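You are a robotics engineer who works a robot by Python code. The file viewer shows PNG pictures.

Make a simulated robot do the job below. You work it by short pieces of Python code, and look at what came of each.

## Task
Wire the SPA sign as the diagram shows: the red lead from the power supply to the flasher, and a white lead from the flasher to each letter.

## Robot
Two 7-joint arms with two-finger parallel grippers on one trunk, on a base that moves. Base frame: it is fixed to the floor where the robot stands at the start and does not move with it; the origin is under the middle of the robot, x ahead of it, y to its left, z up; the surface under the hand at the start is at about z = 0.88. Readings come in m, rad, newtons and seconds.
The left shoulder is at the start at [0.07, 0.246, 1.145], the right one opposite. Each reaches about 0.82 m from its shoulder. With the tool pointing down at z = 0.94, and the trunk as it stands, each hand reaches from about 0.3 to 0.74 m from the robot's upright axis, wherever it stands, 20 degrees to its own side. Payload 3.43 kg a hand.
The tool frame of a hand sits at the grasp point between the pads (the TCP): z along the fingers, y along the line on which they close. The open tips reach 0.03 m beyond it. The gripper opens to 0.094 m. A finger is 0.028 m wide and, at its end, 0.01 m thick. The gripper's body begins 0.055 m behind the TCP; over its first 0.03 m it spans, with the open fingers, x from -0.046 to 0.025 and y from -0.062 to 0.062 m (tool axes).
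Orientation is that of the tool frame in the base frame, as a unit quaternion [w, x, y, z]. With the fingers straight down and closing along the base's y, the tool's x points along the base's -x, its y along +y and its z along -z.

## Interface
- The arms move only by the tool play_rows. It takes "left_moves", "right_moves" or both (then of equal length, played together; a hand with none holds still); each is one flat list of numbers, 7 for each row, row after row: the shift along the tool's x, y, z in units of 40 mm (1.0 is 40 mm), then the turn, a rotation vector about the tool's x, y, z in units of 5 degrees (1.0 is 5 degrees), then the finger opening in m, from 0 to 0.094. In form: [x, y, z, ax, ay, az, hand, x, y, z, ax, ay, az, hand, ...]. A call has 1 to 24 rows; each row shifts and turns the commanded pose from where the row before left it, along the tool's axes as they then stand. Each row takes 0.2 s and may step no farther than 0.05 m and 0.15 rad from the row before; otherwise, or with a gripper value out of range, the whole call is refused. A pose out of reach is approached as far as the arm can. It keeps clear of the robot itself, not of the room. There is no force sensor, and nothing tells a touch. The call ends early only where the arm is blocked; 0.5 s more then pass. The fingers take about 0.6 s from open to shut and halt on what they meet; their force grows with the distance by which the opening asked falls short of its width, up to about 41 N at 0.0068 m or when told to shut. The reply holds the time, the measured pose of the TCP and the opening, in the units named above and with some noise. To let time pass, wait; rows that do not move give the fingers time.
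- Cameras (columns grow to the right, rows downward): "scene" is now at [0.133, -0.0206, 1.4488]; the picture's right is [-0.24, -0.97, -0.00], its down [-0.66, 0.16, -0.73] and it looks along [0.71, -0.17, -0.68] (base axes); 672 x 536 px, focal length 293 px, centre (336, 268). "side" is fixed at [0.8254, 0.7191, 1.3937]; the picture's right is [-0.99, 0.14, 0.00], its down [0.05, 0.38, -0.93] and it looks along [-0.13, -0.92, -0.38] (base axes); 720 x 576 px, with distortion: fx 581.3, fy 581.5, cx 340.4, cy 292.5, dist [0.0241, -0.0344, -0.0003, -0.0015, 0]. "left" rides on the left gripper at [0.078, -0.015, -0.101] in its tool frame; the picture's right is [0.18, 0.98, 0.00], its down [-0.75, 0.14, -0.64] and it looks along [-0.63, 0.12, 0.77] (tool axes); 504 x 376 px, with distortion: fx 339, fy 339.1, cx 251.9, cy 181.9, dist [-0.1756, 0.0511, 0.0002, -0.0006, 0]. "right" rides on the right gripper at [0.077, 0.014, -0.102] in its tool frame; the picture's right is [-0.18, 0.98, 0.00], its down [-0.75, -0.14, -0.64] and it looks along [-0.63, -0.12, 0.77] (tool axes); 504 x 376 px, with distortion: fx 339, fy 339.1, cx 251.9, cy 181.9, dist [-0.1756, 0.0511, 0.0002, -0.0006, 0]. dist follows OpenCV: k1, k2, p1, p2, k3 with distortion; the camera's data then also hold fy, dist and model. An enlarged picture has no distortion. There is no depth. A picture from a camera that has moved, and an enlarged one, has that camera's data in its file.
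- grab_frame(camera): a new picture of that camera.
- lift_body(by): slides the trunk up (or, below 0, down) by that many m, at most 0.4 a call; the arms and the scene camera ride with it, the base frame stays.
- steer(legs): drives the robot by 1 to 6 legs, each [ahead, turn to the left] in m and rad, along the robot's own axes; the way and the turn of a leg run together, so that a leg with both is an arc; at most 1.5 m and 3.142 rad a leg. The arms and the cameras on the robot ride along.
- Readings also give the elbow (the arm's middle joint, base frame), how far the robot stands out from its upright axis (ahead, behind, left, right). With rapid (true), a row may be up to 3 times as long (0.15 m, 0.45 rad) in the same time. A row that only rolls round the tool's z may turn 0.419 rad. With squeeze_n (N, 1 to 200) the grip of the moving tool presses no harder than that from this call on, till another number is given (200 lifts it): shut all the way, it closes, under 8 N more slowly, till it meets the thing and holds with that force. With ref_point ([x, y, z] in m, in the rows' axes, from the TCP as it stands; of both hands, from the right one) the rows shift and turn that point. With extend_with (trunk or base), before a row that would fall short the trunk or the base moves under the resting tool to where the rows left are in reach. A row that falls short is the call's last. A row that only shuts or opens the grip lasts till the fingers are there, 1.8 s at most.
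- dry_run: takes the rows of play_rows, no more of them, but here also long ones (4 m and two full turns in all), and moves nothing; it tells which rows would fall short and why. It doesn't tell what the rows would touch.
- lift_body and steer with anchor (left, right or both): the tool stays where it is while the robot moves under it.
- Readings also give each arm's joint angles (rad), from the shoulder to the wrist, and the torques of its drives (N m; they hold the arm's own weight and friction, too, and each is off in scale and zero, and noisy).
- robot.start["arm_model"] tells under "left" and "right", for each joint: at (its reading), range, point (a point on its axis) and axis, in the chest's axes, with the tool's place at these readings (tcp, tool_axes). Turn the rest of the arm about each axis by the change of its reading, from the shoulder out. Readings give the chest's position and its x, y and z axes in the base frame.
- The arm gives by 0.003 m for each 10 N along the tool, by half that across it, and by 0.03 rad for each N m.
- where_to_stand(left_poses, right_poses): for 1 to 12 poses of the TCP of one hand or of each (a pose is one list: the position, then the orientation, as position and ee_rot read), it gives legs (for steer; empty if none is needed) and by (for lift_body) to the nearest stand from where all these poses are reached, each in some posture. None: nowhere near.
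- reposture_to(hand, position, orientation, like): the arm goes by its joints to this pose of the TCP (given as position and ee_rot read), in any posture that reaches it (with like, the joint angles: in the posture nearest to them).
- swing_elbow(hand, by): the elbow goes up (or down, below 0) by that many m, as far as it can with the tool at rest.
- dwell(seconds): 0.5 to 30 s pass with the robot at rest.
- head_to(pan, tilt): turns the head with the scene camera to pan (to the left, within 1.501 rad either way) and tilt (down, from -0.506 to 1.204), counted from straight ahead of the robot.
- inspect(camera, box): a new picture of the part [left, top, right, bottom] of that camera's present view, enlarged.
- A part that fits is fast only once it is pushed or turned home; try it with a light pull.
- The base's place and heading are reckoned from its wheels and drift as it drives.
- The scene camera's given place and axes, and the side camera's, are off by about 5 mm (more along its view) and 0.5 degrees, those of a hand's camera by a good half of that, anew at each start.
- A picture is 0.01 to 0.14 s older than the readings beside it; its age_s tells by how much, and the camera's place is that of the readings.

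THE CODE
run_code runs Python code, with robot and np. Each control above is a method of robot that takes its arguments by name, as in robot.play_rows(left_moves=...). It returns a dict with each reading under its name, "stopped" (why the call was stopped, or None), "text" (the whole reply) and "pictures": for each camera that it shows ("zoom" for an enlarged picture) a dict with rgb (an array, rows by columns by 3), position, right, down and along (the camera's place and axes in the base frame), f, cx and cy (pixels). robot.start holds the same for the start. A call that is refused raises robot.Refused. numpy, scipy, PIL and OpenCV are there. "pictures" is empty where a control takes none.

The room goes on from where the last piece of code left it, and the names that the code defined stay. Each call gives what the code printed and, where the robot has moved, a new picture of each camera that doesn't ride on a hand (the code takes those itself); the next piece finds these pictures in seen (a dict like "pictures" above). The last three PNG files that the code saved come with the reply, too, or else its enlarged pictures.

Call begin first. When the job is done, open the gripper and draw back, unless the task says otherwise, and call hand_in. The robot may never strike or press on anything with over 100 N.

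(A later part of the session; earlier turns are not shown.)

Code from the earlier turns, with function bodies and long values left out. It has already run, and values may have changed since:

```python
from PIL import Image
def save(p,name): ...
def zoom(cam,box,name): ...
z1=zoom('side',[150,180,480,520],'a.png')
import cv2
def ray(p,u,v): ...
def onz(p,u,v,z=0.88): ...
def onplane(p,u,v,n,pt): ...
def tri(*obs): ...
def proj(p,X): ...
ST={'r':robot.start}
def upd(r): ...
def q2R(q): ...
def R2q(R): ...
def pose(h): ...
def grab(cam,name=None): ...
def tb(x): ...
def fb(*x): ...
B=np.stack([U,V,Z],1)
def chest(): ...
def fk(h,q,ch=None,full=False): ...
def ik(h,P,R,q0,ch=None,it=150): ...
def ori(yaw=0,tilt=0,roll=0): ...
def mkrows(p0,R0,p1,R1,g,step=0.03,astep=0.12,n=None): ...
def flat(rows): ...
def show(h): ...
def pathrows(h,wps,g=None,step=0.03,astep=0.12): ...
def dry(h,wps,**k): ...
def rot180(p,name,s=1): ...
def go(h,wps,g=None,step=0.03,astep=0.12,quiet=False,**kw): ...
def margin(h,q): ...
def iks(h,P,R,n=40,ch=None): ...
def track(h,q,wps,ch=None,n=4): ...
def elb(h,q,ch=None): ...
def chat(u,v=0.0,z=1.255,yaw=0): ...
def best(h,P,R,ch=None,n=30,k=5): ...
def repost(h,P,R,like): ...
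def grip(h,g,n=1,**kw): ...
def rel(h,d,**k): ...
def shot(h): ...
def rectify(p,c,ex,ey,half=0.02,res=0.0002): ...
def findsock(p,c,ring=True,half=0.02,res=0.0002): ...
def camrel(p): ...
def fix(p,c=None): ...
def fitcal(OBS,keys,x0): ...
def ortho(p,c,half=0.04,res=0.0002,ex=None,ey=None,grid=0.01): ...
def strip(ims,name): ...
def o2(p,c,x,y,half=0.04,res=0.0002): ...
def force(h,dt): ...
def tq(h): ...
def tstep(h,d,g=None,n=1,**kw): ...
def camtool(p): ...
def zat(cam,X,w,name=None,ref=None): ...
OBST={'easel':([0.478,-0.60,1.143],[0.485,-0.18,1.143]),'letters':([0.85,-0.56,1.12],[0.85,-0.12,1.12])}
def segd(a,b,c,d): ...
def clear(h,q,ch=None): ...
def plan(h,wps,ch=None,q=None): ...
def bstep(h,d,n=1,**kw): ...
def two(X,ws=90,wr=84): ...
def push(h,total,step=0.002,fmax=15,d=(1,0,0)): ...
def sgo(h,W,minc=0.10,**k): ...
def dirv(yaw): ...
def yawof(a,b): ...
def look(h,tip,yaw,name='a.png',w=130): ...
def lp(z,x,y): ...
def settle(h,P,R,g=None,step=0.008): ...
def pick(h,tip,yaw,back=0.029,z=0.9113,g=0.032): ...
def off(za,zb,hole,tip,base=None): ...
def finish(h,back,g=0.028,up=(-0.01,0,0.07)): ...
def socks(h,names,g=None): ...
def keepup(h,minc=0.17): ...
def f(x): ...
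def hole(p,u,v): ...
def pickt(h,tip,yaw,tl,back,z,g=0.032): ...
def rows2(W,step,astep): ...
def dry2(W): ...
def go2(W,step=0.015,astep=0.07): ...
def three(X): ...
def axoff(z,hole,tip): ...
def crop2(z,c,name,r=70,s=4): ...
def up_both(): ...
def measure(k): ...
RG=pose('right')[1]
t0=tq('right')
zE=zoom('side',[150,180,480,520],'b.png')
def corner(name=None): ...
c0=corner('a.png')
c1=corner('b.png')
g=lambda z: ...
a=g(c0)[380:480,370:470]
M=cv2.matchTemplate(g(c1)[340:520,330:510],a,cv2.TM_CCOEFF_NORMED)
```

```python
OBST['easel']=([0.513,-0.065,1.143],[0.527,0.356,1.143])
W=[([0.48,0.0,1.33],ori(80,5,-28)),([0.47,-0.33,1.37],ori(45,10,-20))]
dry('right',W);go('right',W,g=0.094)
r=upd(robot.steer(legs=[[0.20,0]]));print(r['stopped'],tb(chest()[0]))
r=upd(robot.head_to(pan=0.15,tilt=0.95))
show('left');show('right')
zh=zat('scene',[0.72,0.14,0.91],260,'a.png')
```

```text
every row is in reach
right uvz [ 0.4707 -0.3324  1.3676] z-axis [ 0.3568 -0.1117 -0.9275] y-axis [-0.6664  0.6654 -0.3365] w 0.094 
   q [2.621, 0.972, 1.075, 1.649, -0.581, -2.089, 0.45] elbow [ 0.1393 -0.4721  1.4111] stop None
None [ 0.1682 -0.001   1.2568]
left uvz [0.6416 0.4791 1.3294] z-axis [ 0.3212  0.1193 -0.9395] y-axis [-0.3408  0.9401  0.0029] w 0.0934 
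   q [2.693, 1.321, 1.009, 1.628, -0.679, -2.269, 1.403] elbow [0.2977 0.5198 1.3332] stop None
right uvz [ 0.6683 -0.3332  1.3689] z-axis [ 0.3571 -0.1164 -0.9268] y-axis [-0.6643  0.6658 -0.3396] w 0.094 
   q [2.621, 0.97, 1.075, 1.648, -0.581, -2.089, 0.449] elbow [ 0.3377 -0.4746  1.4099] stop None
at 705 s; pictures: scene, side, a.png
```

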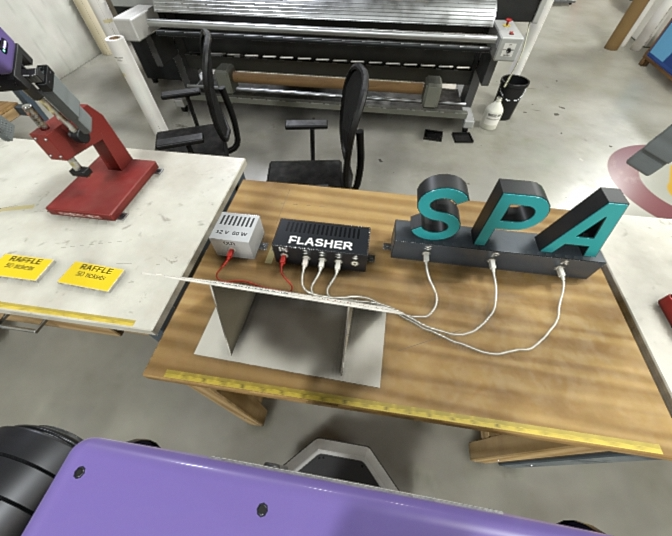

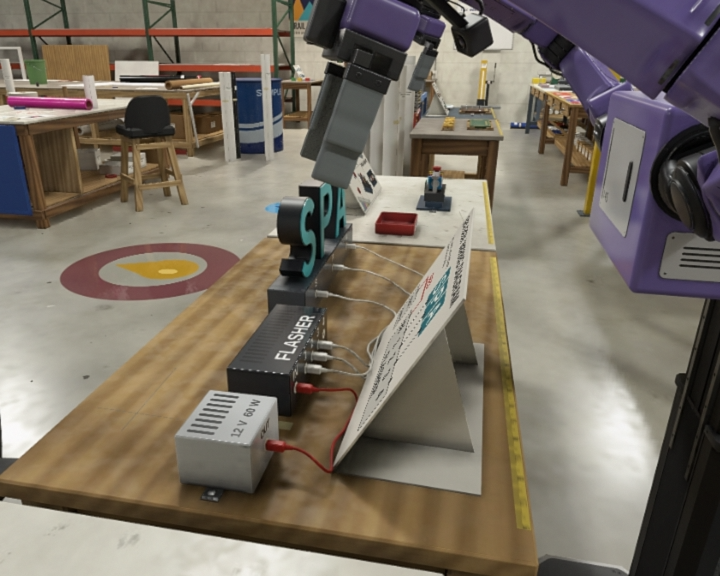

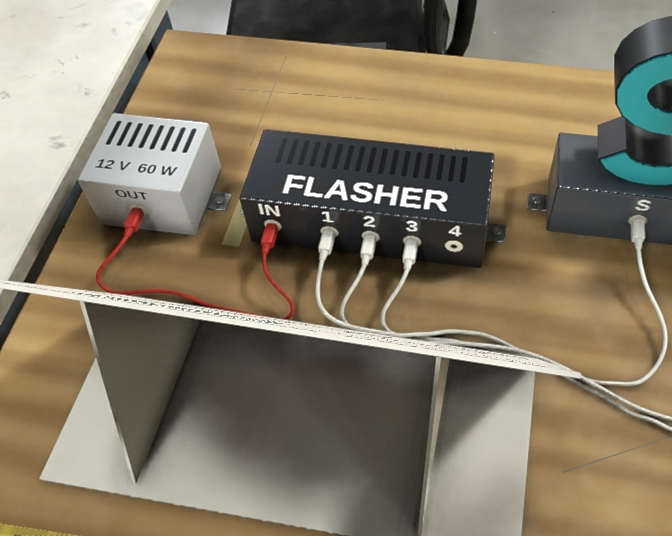

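```python
r=upd(robot.steer(legs=[[0.07,0]]));print(r['stopped'],tb(chest()[0]))
W=[([0.72,0.44,1.25],ori(-40,5)),([0.71,0.39,1.10],ori(-90,0))]
plan('left',W);dry('left',W)
if sgo('left',W,g=0.094):
    upd(robot.dwell(seconds=0.5));Lg=fix(shot('left'));save(Lg,'a.png')
    zl=zat('left',[0.70,0.29,0.90],220,'b.png',Lg)
    zs=zat('side',[0.71,0.29,0.90],140,'c.png')
```

```text
None [ 0.235  -0.0009  1.2555]
err 0.0 margin 0.34 clear {'easel': np.float64(0.179), 'letters': np.float64(0.53)} end q [ 2.08  1.33  1.09  1.83 -0.84 -1.9  -0.48] elbow [0.4  0.52 1.29]
every row is in reach
left uvz [0.7117 0.3887 1.0987] z-axis [-0.0077  0.003  -1.    ] y-axis [ 0.9999 -0.007  -0.0077] w 0.0934 
   q [2.133, 1.321, 1.031, 1.833, -0.836, -1.883, -0.489] elbow [0.4026 0.5178 1.2941] stop None
   clear {'easel': np.float64(0.181), 'letters': np.float64(0.529)}
at 711 s; pictures: scene, side, a.png, b.png, c.png
```

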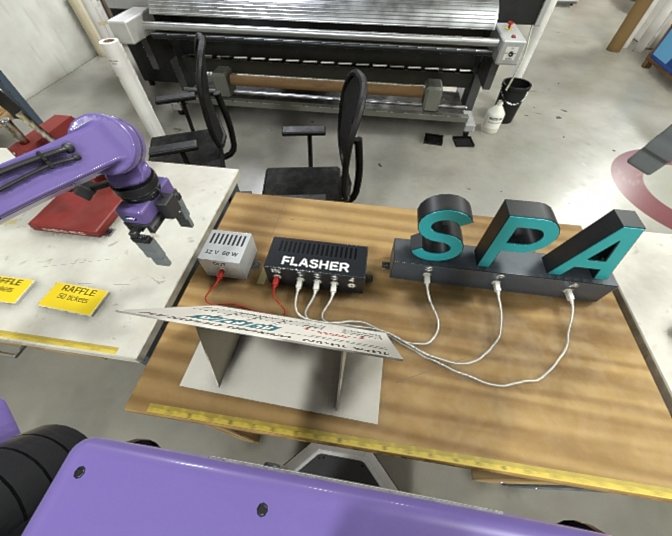

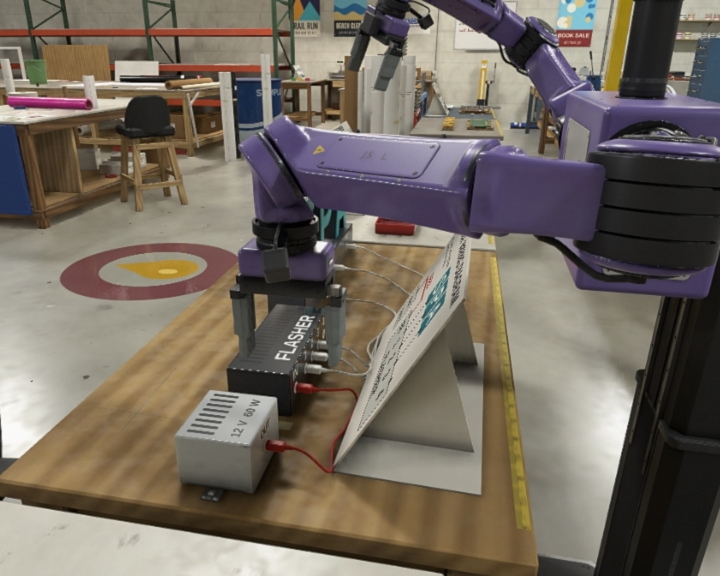

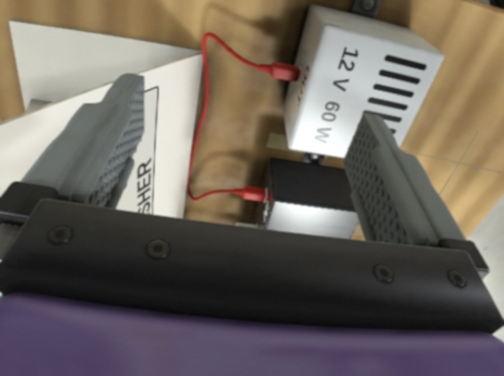

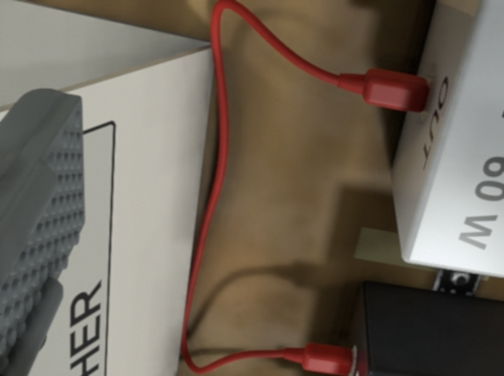

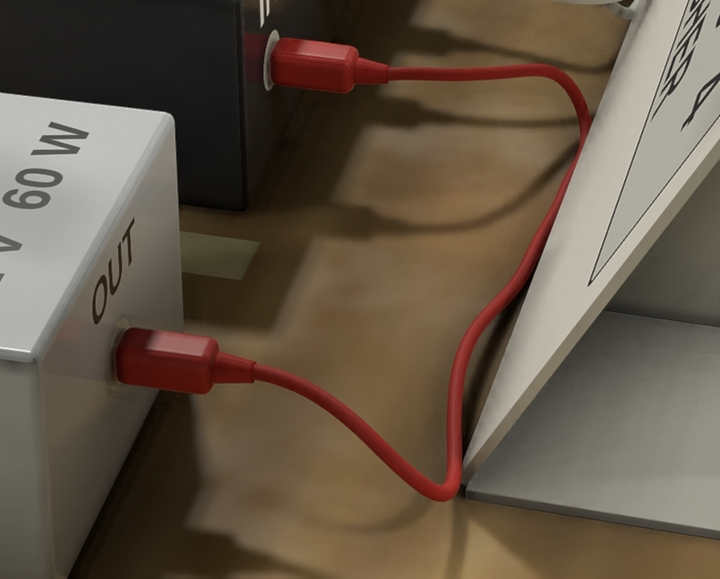

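```python
zlf=fix(zl)
ref=onz(zlf,337,81,0.9165);print('ref',tb(ref),'IN ref',tb(onz(zlf,286,353,0.9165)))
o_,d_=ray(zs,254,372);X=o_+d_*np.dot(ref-o_,d_);zs2=dict(zs);zs2['position']=zs['position']+(ref-X);print('side shift',tb(ref-X))
PL=np.array([(337,81),(300,64),(265,32),(240,8),(224,3),(216,20),(219,70),(222,120),(220,170),(207,220),(195,270),(188,320),(188,355),(200,371),(240,359),(286,353)],float)
PS=np.array([(254,372),(300,385),(350,420),(400,468),(430,491),(448,493),(456,470),(455,420),(460,365),(480,322),(520,278),(550,220),(575,160),(585,125),(575,92),(550,72),(480,73),(390,73)],float)
from scipy.interpolate import interp1d
def dens(P,n): t=np.r_[0,np.cumsum(np.linalg.norm(np.diff(P,axis=0),axis=1))];return interp1d(t/t[-1],P,axis=0)(np.linspace(0,1,n))
A_=dens(PL,60);S_=dens(PS,120)
Cst=np.zeros((60,120));XX={}
for i,a in enumerate(A_):
    for j,b in enumerate(S_):
        x,e=tri((zlf,*a),(zs2,*b));Cst[i,j]=e.sum()+(0 if 0.878<x[2]<0.94 else 0.01);XX[i,j]=tb(x)
Dp=np.full((60,120),9.);Dp[0,0]=0;bk={}
for i in range(1,60):
    for j in range(120):
        k=min(range(max(0,j-5),j+1),key=lambda k:Dp[i-1,k]+0.0001*(j-k-2)**2);Dp[i,j]=Dp[i-1,k]+0.0001*(j-k-2)**2+Cst[i,j];bk[i,j]=k
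j=119;path=[]
for i in range(59,0,-1): path.append((i,j));j=bk[i,j]
for i,j in path[::-1][::3]: print(XX[i,j],round(Cst[i,j]*1000,1))
print('foot corner',tb(tri((zlf,211,45),(zs2,463,482))[0]))
```

```text
ref [0.7241 0.3564 0.9165] IN ref [0.7254 0.2122 0.9165]
side shift [ 0.0018  0.0026 -0.0026]
[0.7201 0.3575 0.9167] 0.0
[0.7087 0.3603 0.916 ] 0.3
[0.6985 0.3658 0.914 ] 0.5
[0.689  0.3709 0.9106] 0.3
[0.6787 0.3736 0.9041] 0.1
[0.6733 0.3606 0.8903] 0.4
[0.6746 0.346  0.8843] 0.0
[0.6769 0.3345 0.8887] 0.1
[0.6791 0.3212 0.8898] 0.1
[0.6799 0.308  0.8933] 0.6
[0.6799 0.2905 0.8893] 0.1
[0.6774 0.2713 0.8851] 0.0
[0.6749 0.2504 0.8804] 0.2
[0.6726 0.2315 0.8811] 0.2
[0.6714 0.2106 0.881 ] 0.4
[0.6709 0.1879 0.8805] 1.0
[0.6762 0.1879 0.9049] 1.0
[0.6904 0.187  0.9061] 0.7
[0.7053 0.2015 0.9128] 0.4
[0.72   0.2086 0.9149] 1.1
foot corner [0.6713 0.351  0.8863]
at 711 s; pictures: none, as the robot has not moved
```

```python
if sgo('left',[([0.71,0.44,1.15],ori(-85,0)),([0.72,0.52,1.27],ori(-60,5))]):
    r=upd(robot.steer(legs=[[-0.19,0]]));print(r['stopped'],tb(chest()[0]))
    r=upd(robot.head_to(pan=0.2,tilt=0.85))
    show('left');show('right')
    G2=np.array([0.524,0.144,1.131]);dG=B.T@RG[:,2]
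    W=[([0.49,-0.05,1.31],ori(75,0,-28)),(G2-0.10*dG,RG),(G2-0.06*dG,RG)]
    dry('right',W+[(G2,RG),([0.412,0.144,1.133],RG),([0.412,0.0,1.137],RG),([0.412,0.175,1.137],RG),([0.545,0.144,1.131],RG)])
```

```text
left uvz [0.7183 0.5195 1.2703] z-axis [ 0.0451 -0.0803 -0.9957] y-axis [ 0.8636  0.5041 -0.0016] w 0.0934 
   q [2.41, 1.258, 1.089, 1.297, -0.403, -2.44, -0.058] elbow [0.399  0.5123 1.3314] stop None
   clear {'easel': np.float64(0.231), 'letters': np.float64(0.666)}
None [0.0549 0.0003 1.2575]
left uvz [0.5338 0.5208 1.2725] z-axis [ 0.045  -0.0803 -0.9958] y-axis [ 0.8644  0.5028 -0.0015] w 0.0934 
   q [2.41, 1.26, 1.089, 1.299, -0.405, -2.44, -0.058] elbow [0.2146 0.5107 1.334 ] stop None
right uvz [ 0.5536 -0.3329  1.3672] z-axis [ 0.3578 -0.1133 -0.9269] y-axis [-0.6658  0.665  -0.3383] w 0.094 
   q [2.62, 0.974, 1.075, 1.651, -0.585, -2.087, 0.45] elbow [ 0.2232 -0.4703  1.4079] stop None
every row is in reach
at 717 s; pictures: scene, side
```

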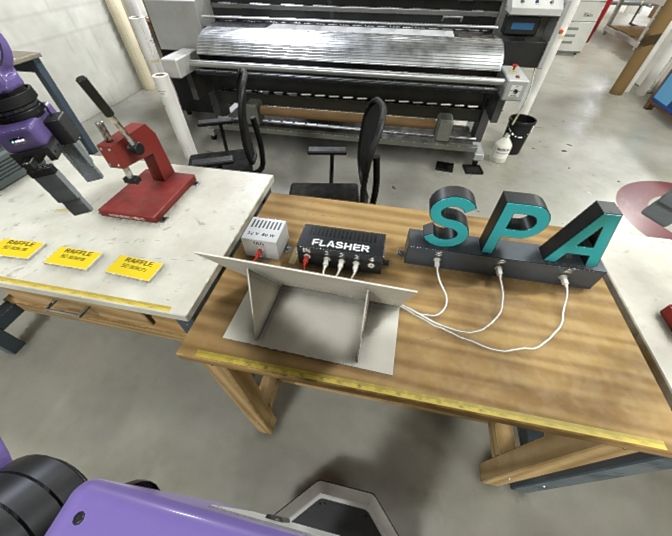

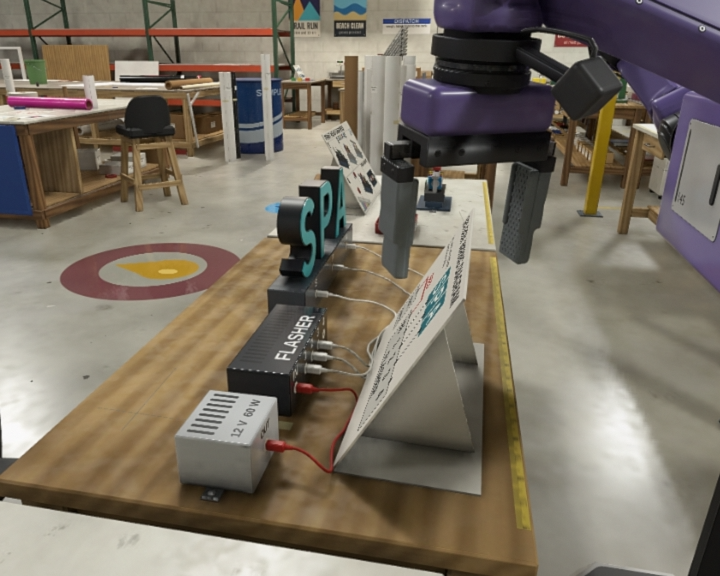

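```python
go('right',W,g=0.06,step=0.02)
upd(robot.dwell(seconds=0.5));pr=fix(shot('right'));save(pr,'a.png')
```

```text
right uvz [0.4939 0.146  1.1826] z-axis [ 0.5008 -0.0139 -0.8654] y-axis [-0.8647  0.0366 -0.501 ] w 0.06 
   q [2.243, -0.159, 1.29, 1.538, -0.963, -1.524, 0.555] elbow [ 0.3469 -0.1752  1.4266] stop None
at 725 s; pictures: scene, side, a.png
```

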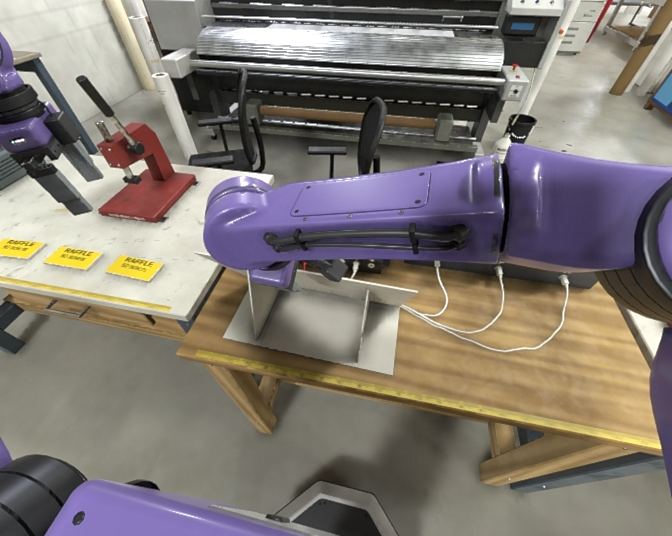

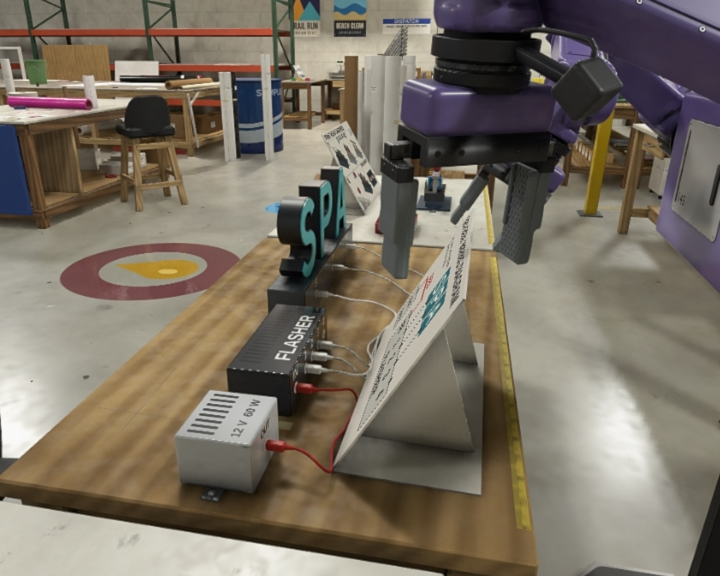

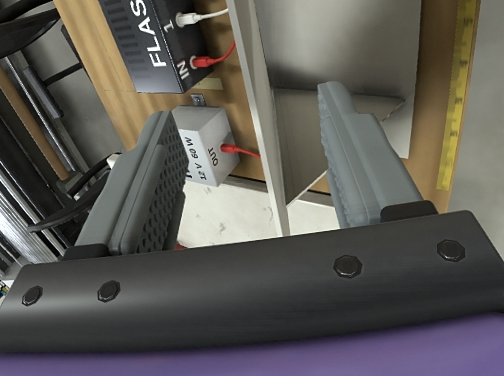

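```python
p,R=pose('right');ys=[]
for uv in [(231,3),(259,125),(284,232)]:
    X=onplane(pr,*uv,R[:,2],p+0.05*R[:,2]);ys.append((R.T@(X-p))[1])
print(ys)
G=tb(p+0.059*R[:,2]+float(np.clip(ys[1],-0.006,0.006))*R[:,1])
go('right',[(G,R)],g=0.04,step=0.012)
grip('right',0.014);grip('right',0.0);show('right')
G3=tb(pose('right')[0]);RG=pose('right')[1]
if 0.006<ST['r']['right_gripper_width']<0.009:
    go('right',[([0.48,G3[1],G3[2]+0.0005],RG),([0.41,G3[1],G3[2]+0.001],RG),([0.405,G3[1],G3[2]+0.008],RG),([0.405,-0.01,G3[2]+0.008],RG)],step=0.008)
    upd(robot.dwell(seconds=1))
    zh=zat('scene',[0.62,0.22,0.89],200,'a.png')
```

```text
[np.float64(-0.0009131845898617342), np.float64(-0.0002758609349816029), np.float64(0.0014200235910383182)]
right uvz [0.5237 0.1421 1.1312] z-axis [ 0.5008 -0.0139 -0.8654] y-axis [-0.8647  0.0366 -0.501 ] w 0.04 
   q [2.131, -0.187, 1.203, 1.491, -1.091, -1.431, 0.524] elbow [ 0.3655 -0.1696  1.3969] stop None
right width 0.0139 None
right width 0.007 None
right uvz [0.5254 0.1436 1.1319] z-axis [ 0.4996 -0.015  -0.8661] y-axis [-0.8655  0.0346 -0.4998] w 0.007 
   q [2.129, -0.19, 1.203, 1.487, -1.089, -1.433, 0.522] elbow [ 0.3633 -0.1698  1.3975] stop None
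right uvz [ 0.4058 -0.0115  1.1405] z-axis [ 0.4959 -0.0143 -0.8683] y-axis [-0.8676  0.0348 -0.4961] w 0.007 
   q [2.409, 0.291, 1.204, 2.313, -1.122, -1.393, 0.806] elbow [ 0.3188 -0.3066  1.459 ] stop None
at 737 s; pictures: scene, side, a.png
```

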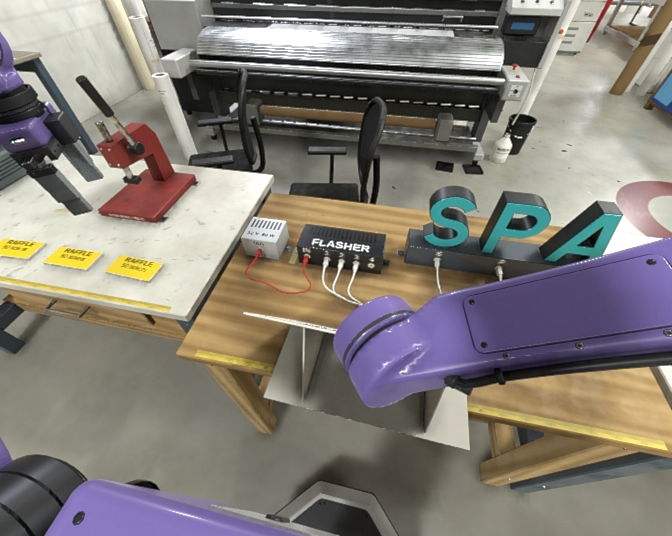

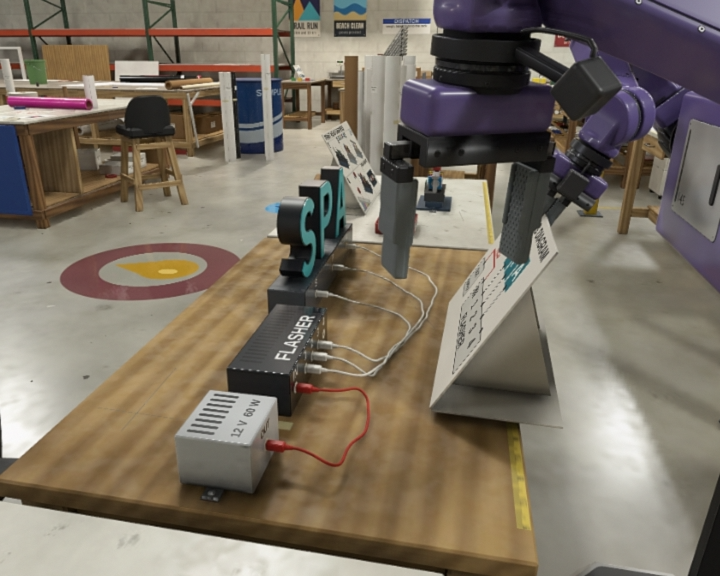

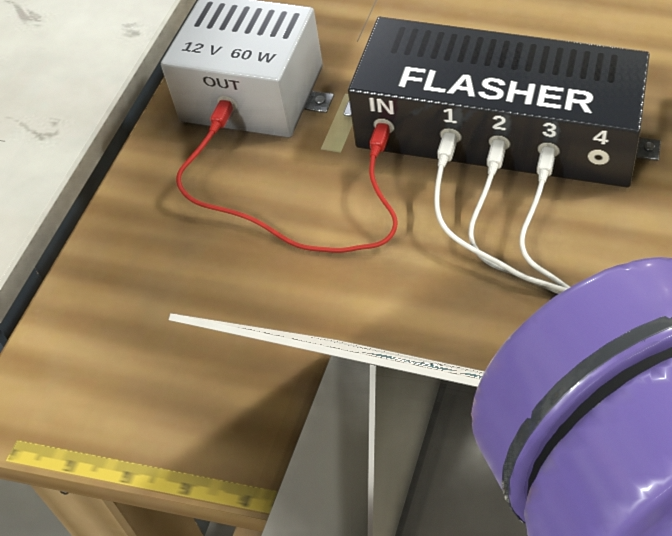

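```python
OBST['easel']=([0.395,-0.22,1.152],[0.41,0.20,1.152])
for uv in[(395,225),(370,246),(330,251),(290,243),(250,221),(215,209),(180,182)]: print(tb(onz(zh,*uv,0.886)))
W=[([0.60,0.42,1.12],ori(-75,0)),([0.635,0.29,0.97],ori(-85,0))]
plan('left',W);dry('left',W)
if sgo('left',W,g=0.04,step=0.02):
    upd(robot.dwell(seconds=0.5));Lg=fix(shot('left'))
    zl=zat('left',[0.635,0.26,0.885],200,'b.png',Lg)
    Image.fromarray(ortho(zl,[0.635,0.26,0.884],0.07,0.00025)).save('a.png')
    zs=zat('side',[0.66,0.28,0.90],140,'c.png')
```

```text
[0.6779 0.1853 0.886 ]
[0.6522 0.2004 0.886 ]
[0.6408 0.232  0.886 ]
[0.6424 0.2675 0.886 ]
[0.6584 0.3087 0.886 ]
[0.6653 0.3431 0.886 ]
[0.6885 0.3848 0.886 ]
err 0.0 margin 0.58 clear {'easel': np.float64(0.19), 'letters': np.float64(0.463)} end q [ 1.68  0.79  1.12  1.38 -1.   -1.45 -0.51] elbow [0.35 0.43 1.27]
every row is in reach
left uvz [0.6358 0.2915 0.9678] z-axis [ 0.0022  0.0034 -1.    ] y-axis [0.9964 0.0845 0.0024] w 0.0396 
   q [1.669, 0.801, 1.134, 1.388, -1.016, -1.452, -0.506] elbow [0.3502 0.4341 1.2672] stop None
   clear {'easel': np.float64(0.188), 'letters': np.float64(0.462)}
at 742 s; pictures: scene, side, b.png, a.png, c.png
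```

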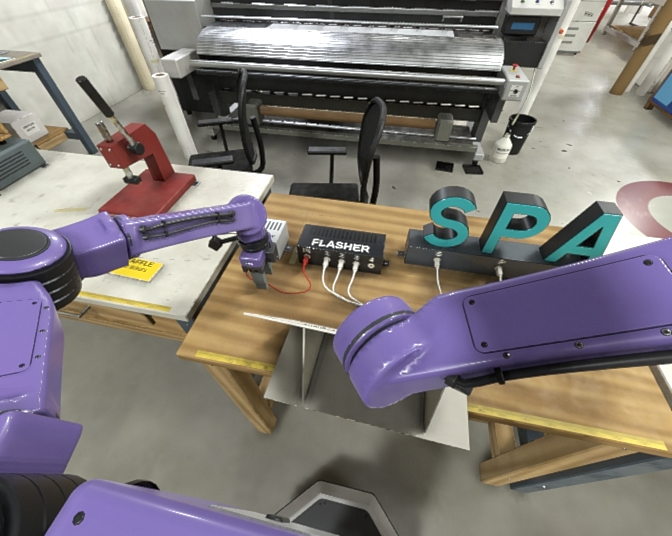

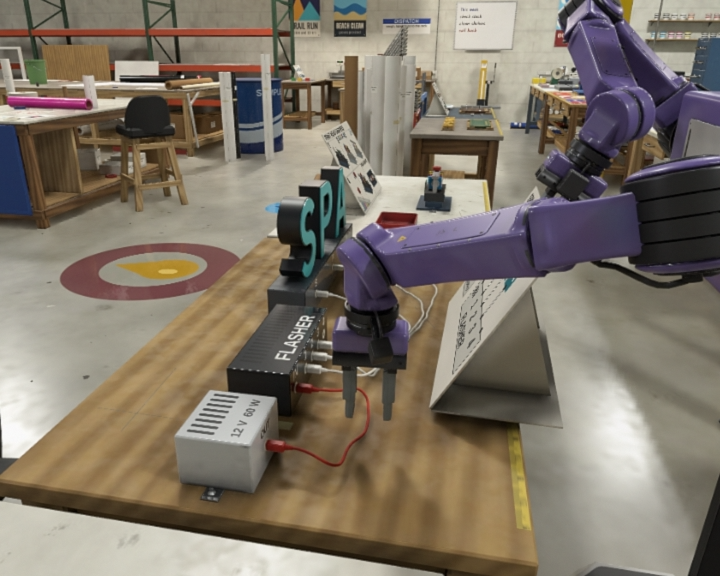

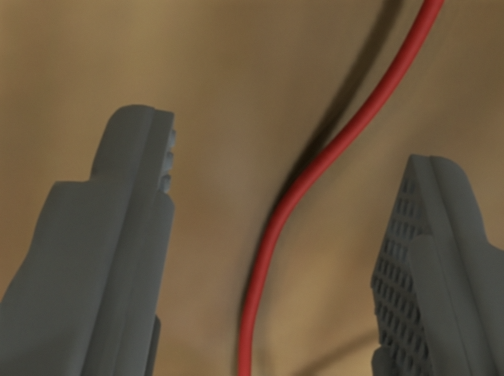

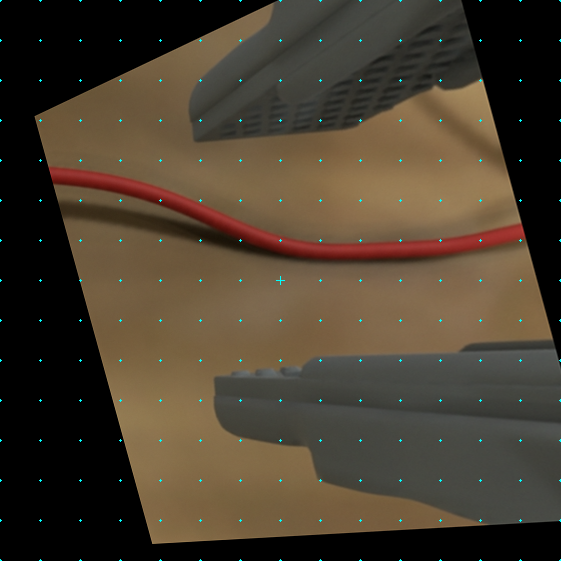

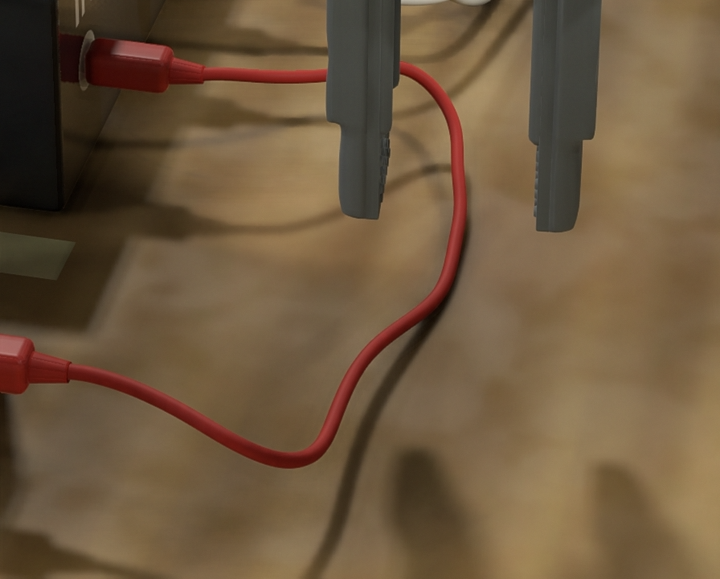

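```python
settle('left',[0.647,0.272,0.93],ori(-105,0),g=0.03)
bstep('left',[0,0,0.9112-0.93],n=4);show('left')
grip('left',0.010);grip('left',0.002)
go('left',[([0.647,0.273,0.95],ori(-103,0))],step=0.008)
zs=zat('side',[0.68,0.28,0.92],160,'a.png')
```

```text
left uvz [0.6456 0.2717 0.9312] z-axis [-0.0055 -0.0031 -1.    ] y-axis [ 0.967  -0.2547 -0.0046] w 0.0297 
   q [1.567, 0.703, 1.161, 1.265, -1.038, -1.396, -0.885] elbow [0.3676 0.4067 1.2466] stop None
left uvz [0.6459 0.2717 0.9121] z-axis [-0.0069 -0.0045 -1.    ] y-axis [ 0.967  -0.2547 -0.0055] w 0.0297 
   q [1.534, 0.682, 1.15, 1.232, -1.054, -1.356, -0.909] elbow [0.3705 0.4039 1.2378] stop None
left width 0.0099 None
left width 0.0038 None
left uvz [0.6486 0.272  0.9493] z-axis [ 0.0017 -0.0042 -1.    ] y-axis [ 0.9751 -0.2217  0.0025] w 0.0038 
   q [1.618, 0.719, 1.154, 1.297, -1.012, -1.431, -0.831] elbow [0.3646 0.4152 1.2534] stop None
at 750 s; pictures: scene, side, a.png
```

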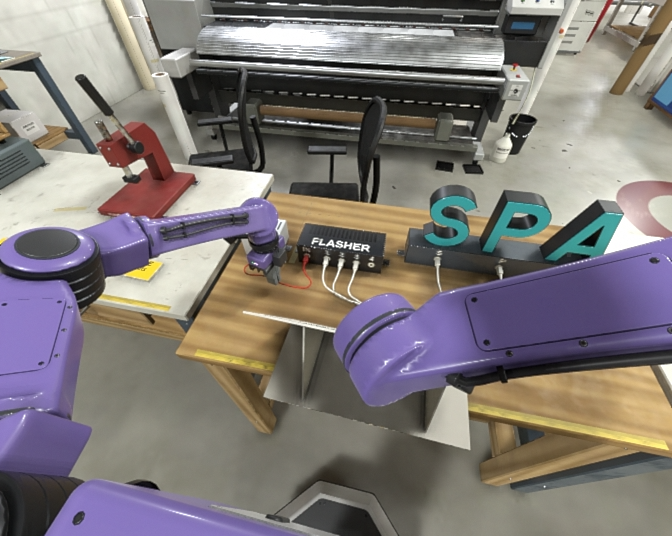

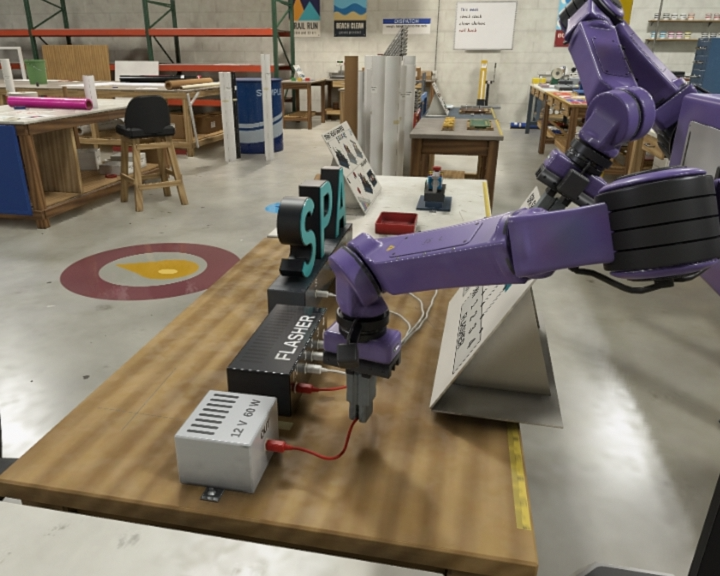

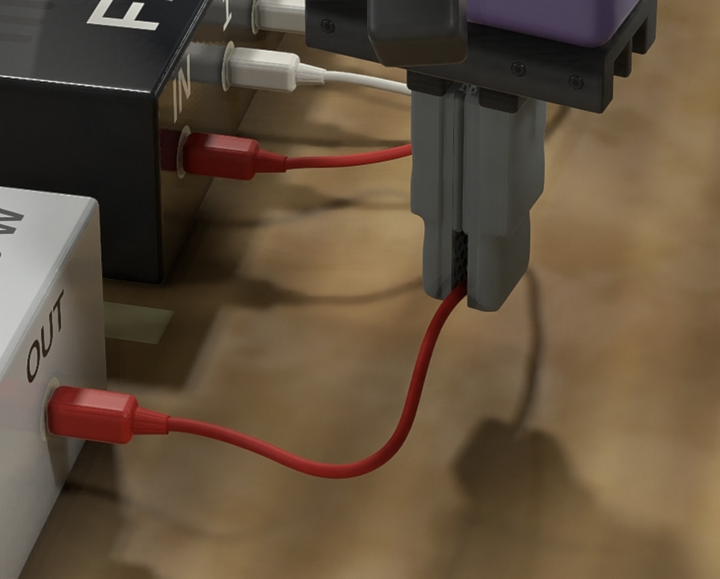

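```python
go('left',[([0.652,0.276,0.99],ori(-98,0)),([0.668,0.28,1.028],ori(-95,0))],step=0.008)
zs=zat('side',[0.68,0.28,0.95],180,'a.png')
OBST['easel']=([0.395,-0.04,1.152],[0.41,0.385,1.152]);print('left arm to board edge at v+0.03:',clear('left',ST['r']['left_joint angles']))
OBST['easel']=([0.53,-0.065,1.145],[0.545,0.356,1.145]);print('left arm to board edge at the end:',clear('left',ST['r']['left_joint angles']))
dry('right',[([0.405,0.17,1.14],RG),([0.405,0.17,1.131],RG),([0.55,0.144,1.131],RG)])
```

```text
left uvz [0.6662 0.282  1.0271] z-axis [-0.0004  0.0028 -1.    ] y-axis [ 0.9959 -0.0906 -0.0006] w 0.0038 
   q [1.726, 0.714, 1.197, 1.243, -0.887, -1.62, -0.682] elbow [0.3643 0.4123 1.2834] stop None
left arm to board edge at v+0.03: {'easel': np.float64(0.119), 'letters': np.float64(0.441)}
left arm to board edge at the end: {'easel': np.float64(0.097), 'letters': np.float64(0.441)}
every row is in reach
at 753 s; pictures: scene, side, a.png
```

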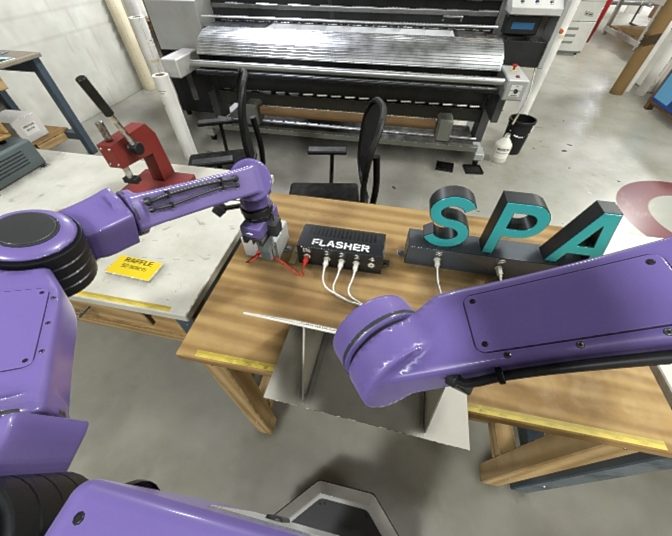

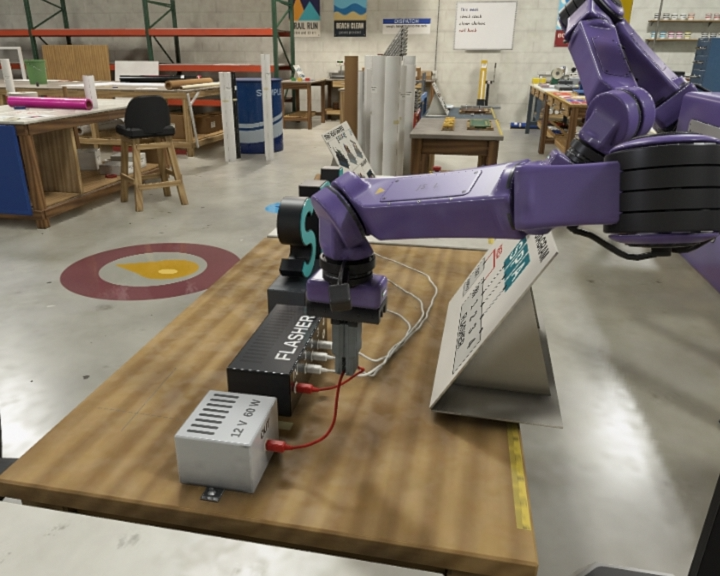

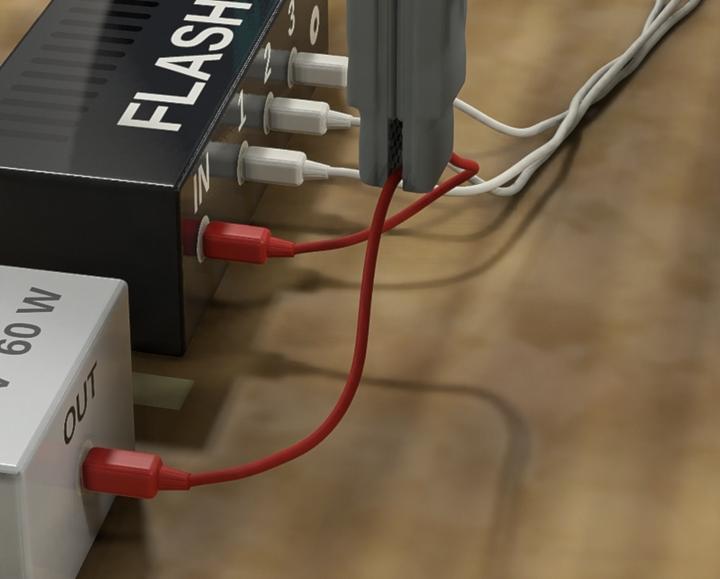

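```python
upd(robot.swing_elbow(hand='left',by=0.05));show('left');print(clear('left',ST['r']['left_joint angles']))
W=[([0.405,0.16,G3[2]+0.007],RG),([0.405,0.16,G3[2]-0.0005],RG),([0.49,0.15,G3[2]-0.0005],RG)]
dry('right',W)
go('right',W,step=0.008)
zs=zat('side',[0.69,0.22,0.93],220,'a.png')
```

```text
left uvz [0.6662 0.2819 1.0271] z-axis [-0.0003  0.0028 -1.    ] y-axis [ 0.9956 -0.0934 -0.0006] w 0.0038 
   q [1.958, 0.588, 0.766, 1.241, -0.651, -1.382, -0.848] elbow [0.372  0.3865 1.3314] stop None
{'easel': np.float64(0.112), 'letters': np.float64(0.442)}
every row is in reach
right uvz [0.4858 0.1507 1.132 ] z-axis [ 0.5007 -0.0127 -0.8655] y-axis [-0.8649  0.0324 -0.5008] w 0.007 
   q [2.189, -0.209, 1.23, 1.576, -1.059, -1.442, 0.616] elbow [ 0.3515 -0.1624  1.4082] stop None
at 762 s; pictures: scene, side, a.png
```

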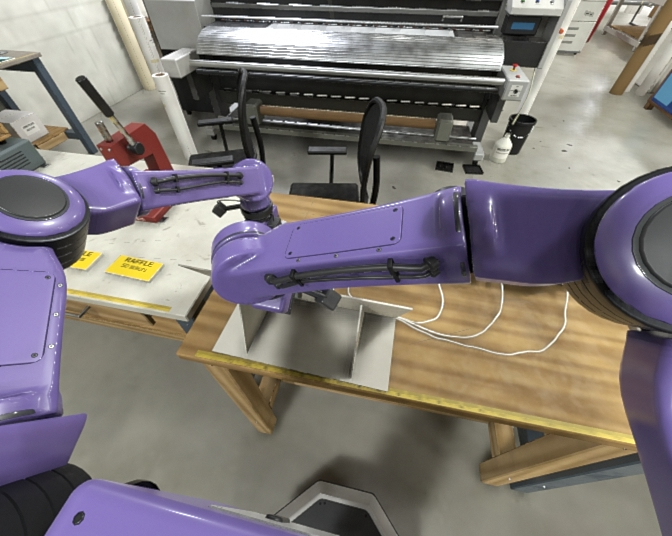

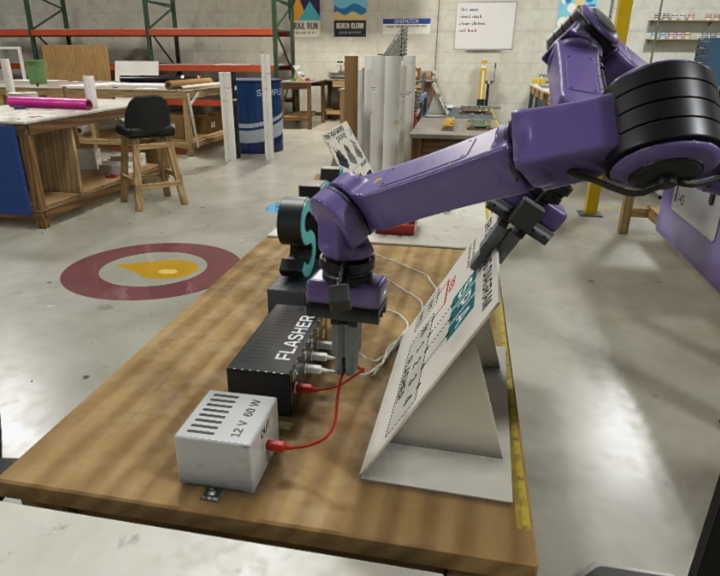

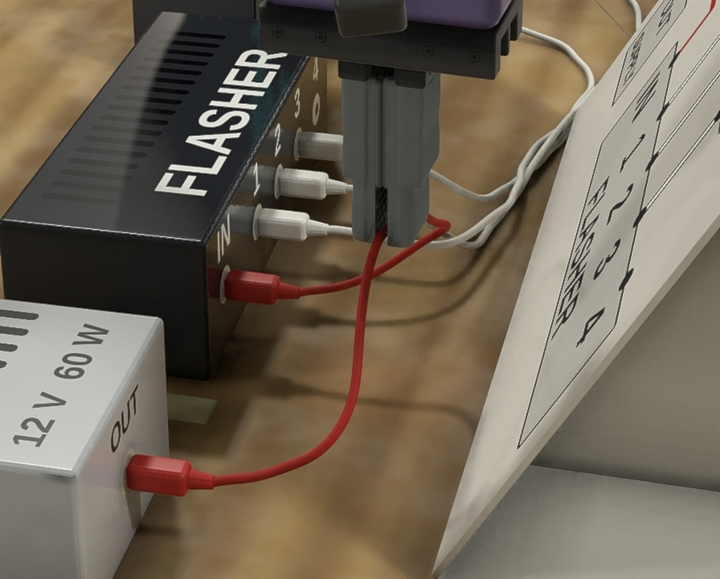

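```python
go('right',[([0.547,0.1435,G3[2]-0.0005],RG)],step=0.004)
upd(robot.dwell(seconds=2))
zs=zat('side',[0.71,0.22,0.93],200,'a.png')
grip('left',0.02)
go('left',[([0.672,0.285,1.08],ori(-92,0)),([0.665,0.33,1.16],ori(-85,0)),([0.62,0.50,1.30],ori(-50,10))],step=0.015)
zs=zat('side',[0.71,0.22,0.93],200,'b.png')
```

```text
right uvz [0.547  0.1442 1.1315] z-axis [ 0.4987 -0.0159 -0.8666] y-axis [-0.866   0.0315 -0.499 ] w 0.007 
   q [2.1, -0.202, 1.19, 1.4, -1.087, -1.428, 0.449] elbow [ 0.3684 -0.1661  1.3878] stop None
left width 0.0197 None
left uvz [0.6186 0.4979 1.3005] z-axis [ 0.1105 -0.1267 -0.9858] y-axis [0.7613 0.6484 0.002 ] w 0.0197 
   q [2.466, 0.787, 0.55, 0.845, -0.11, -2.053, -0.344] elbow [0.2853 0.4381 1.4084] stop None
at 775 s; pictures: scene, side, a.png, b.png
```

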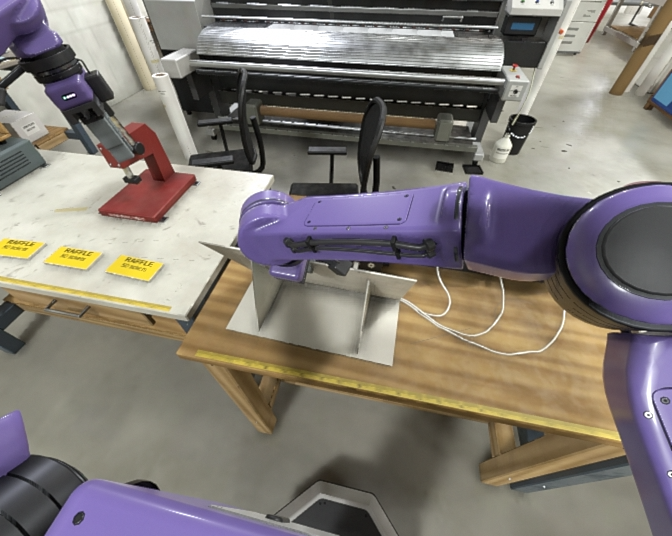

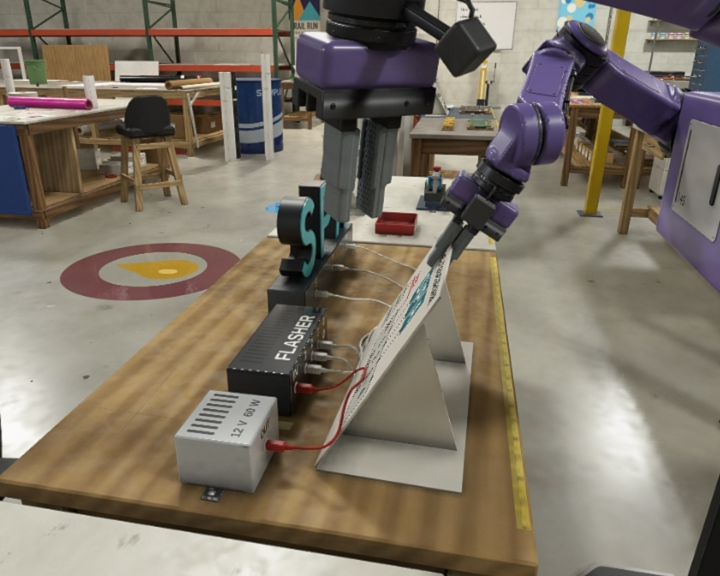

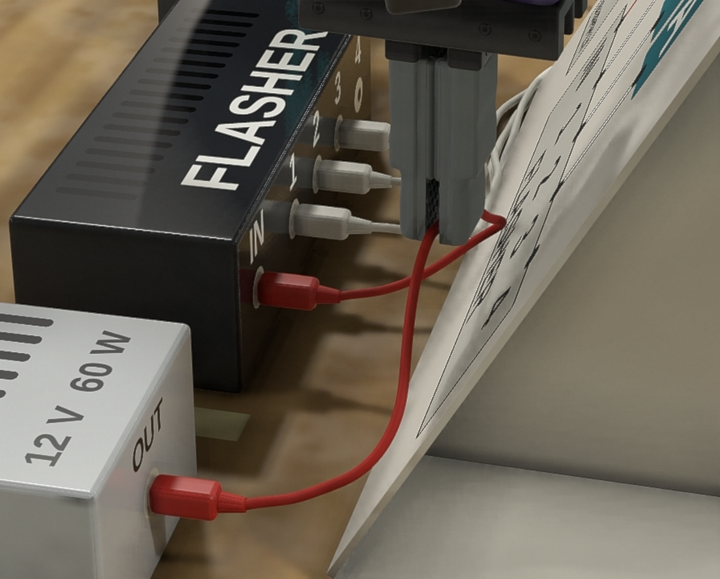

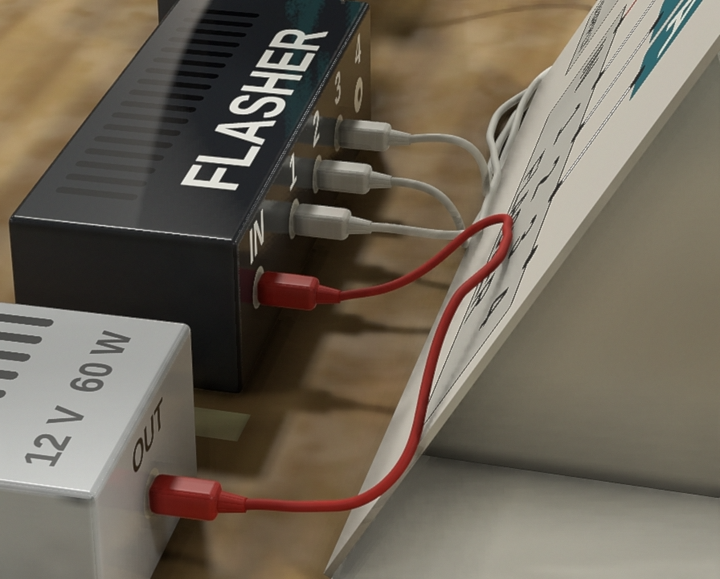

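```python
bstep('right',[-0.008,0,0],n=4);upd(robot.dwell(seconds=1))
c0=corner()
grip('right',0.013);grip('right',0.05)
rel('right',-0.09*(B.T@pose('right')[1][:,2]),step=0.015)
upd(robot.dwell(seconds=10));c1=corner()
strip([c0['rgb'][::2,::2],c1['rgb'][::2,::2]],'c.png')
zE=zoom('side',[150,180,480,520],'b.png')
```

```text
right width 0.0132 None
right width 0.05 None
right uvz [0.4944 0.1456 1.2085] z-axis [ 0.5009 -0.0132 -0.8654] y-axis [-0.8647  0.0339 -0.5011] w 0.05 
   q [2.279, -0.155, 1.318, 1.504, -0.901, -1.569, 0.525] elbow [ 0.3421 -0.1786  1.4359] stop None
at 790 s; pictures: scene, side, c.png, b.png
```

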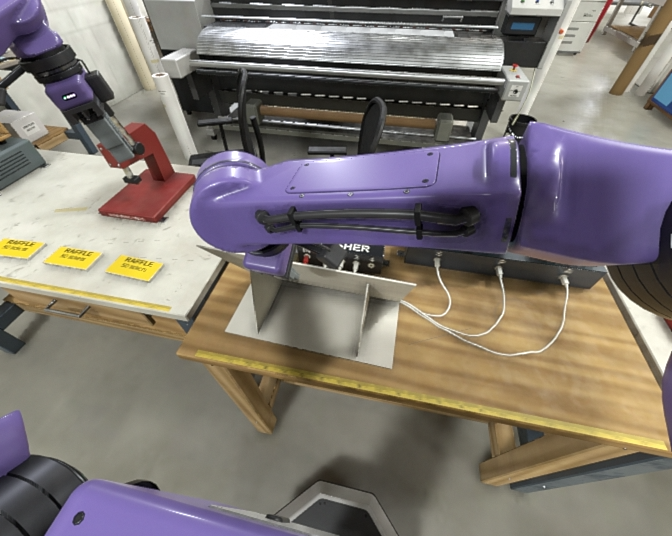

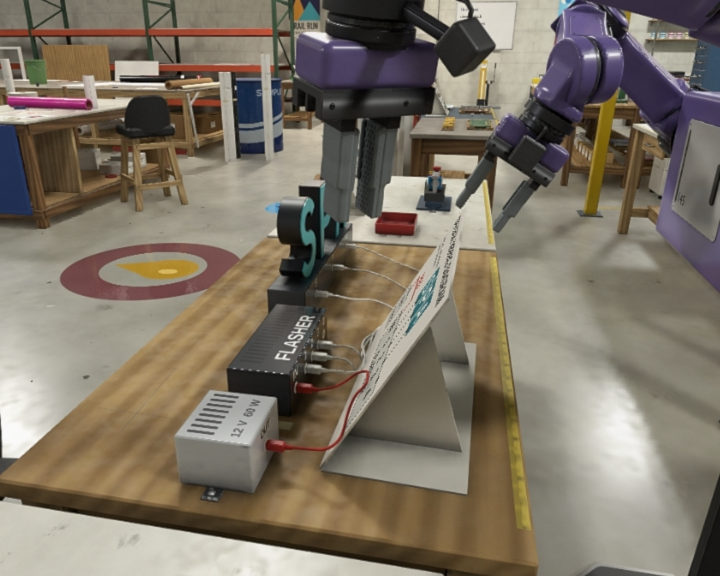

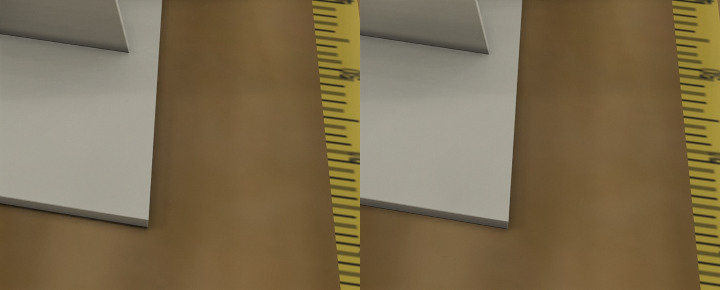

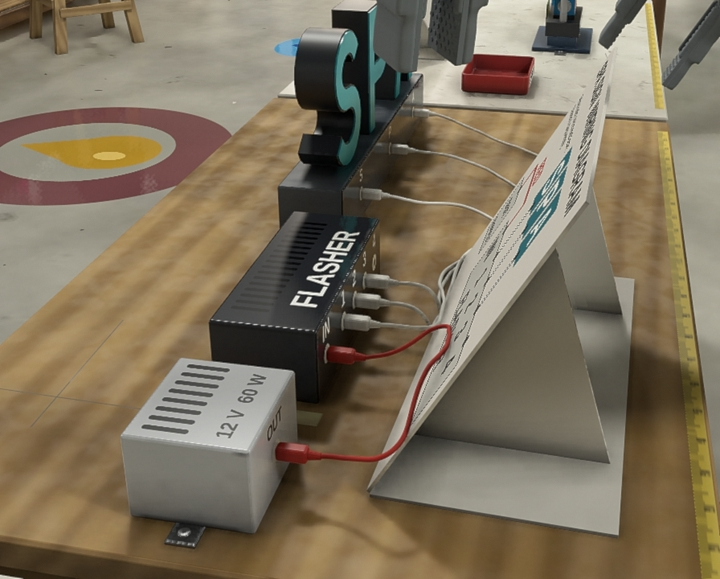

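```python
print('offset near-left',tb(onz(zE,619,533,0.888))-tb(onz(z1,586,527,0.888)),'near-right',tb(onz(zE,634,279,0.888))-tb(onz(z1,606,275,0.888)))
W=[([0.48,0.0,1.33],ori(80,5,-28)),([0.47,-0.38,1.37],ori(45,10,-20))]
dry('right',W);go('right',W,g=0.094)
W=[([0.47,0.50,1.37],ori(-10,15))]
dry('left',W);go('left',W,g=0.094)
upd(robot.head_to(pan=0.0,tilt=0.8));upd(robot.dwell(seconds=10))
za=zat('side',[0.745,0.21,0.917],170,'a.png')
zb=zat('side',[0.79,-0.33,0.917],100,'b.png')
zc=zat('scene',[0.72,-0.08,0.92],420,'c.png')
c2=corner();print('corner change',np.abs(g(c2)-g(c1)).mean())
```

```text
offset near-left [-0.0238  0.0016  0.    ] near-right [-0.0305  0.0037  0.    ]
every row is in reach
right uvz [ 0.4682 -0.3793  1.3734] z-axis [ 0.3633 -0.1132 -0.9248] y-axis [-0.6682  0.66   -0.3433] w 0.0941 
   q [2.714, 1.271, 1.187, 1.881, -0.401, -2.449, 0.675] elbow [ 0.1723 -0.5138  1.3543] stop None
every row is in reach
left uvz [0.4688 0.4991 1.3714] z-axis [ 0.2531 -0.0528 -0.966 ] y-axis [ 0.1772  0.9842 -0.0074] w 0.0941 
   q [2.981, 1.346, 0.848, 1.522, -0.234, -2.618, 1.077] elbow [0.1608 0.5219 1.3385] stop None
corner change 33.915024
at 808 s; pictures: scene, side, a.png, b.png, c.png
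```

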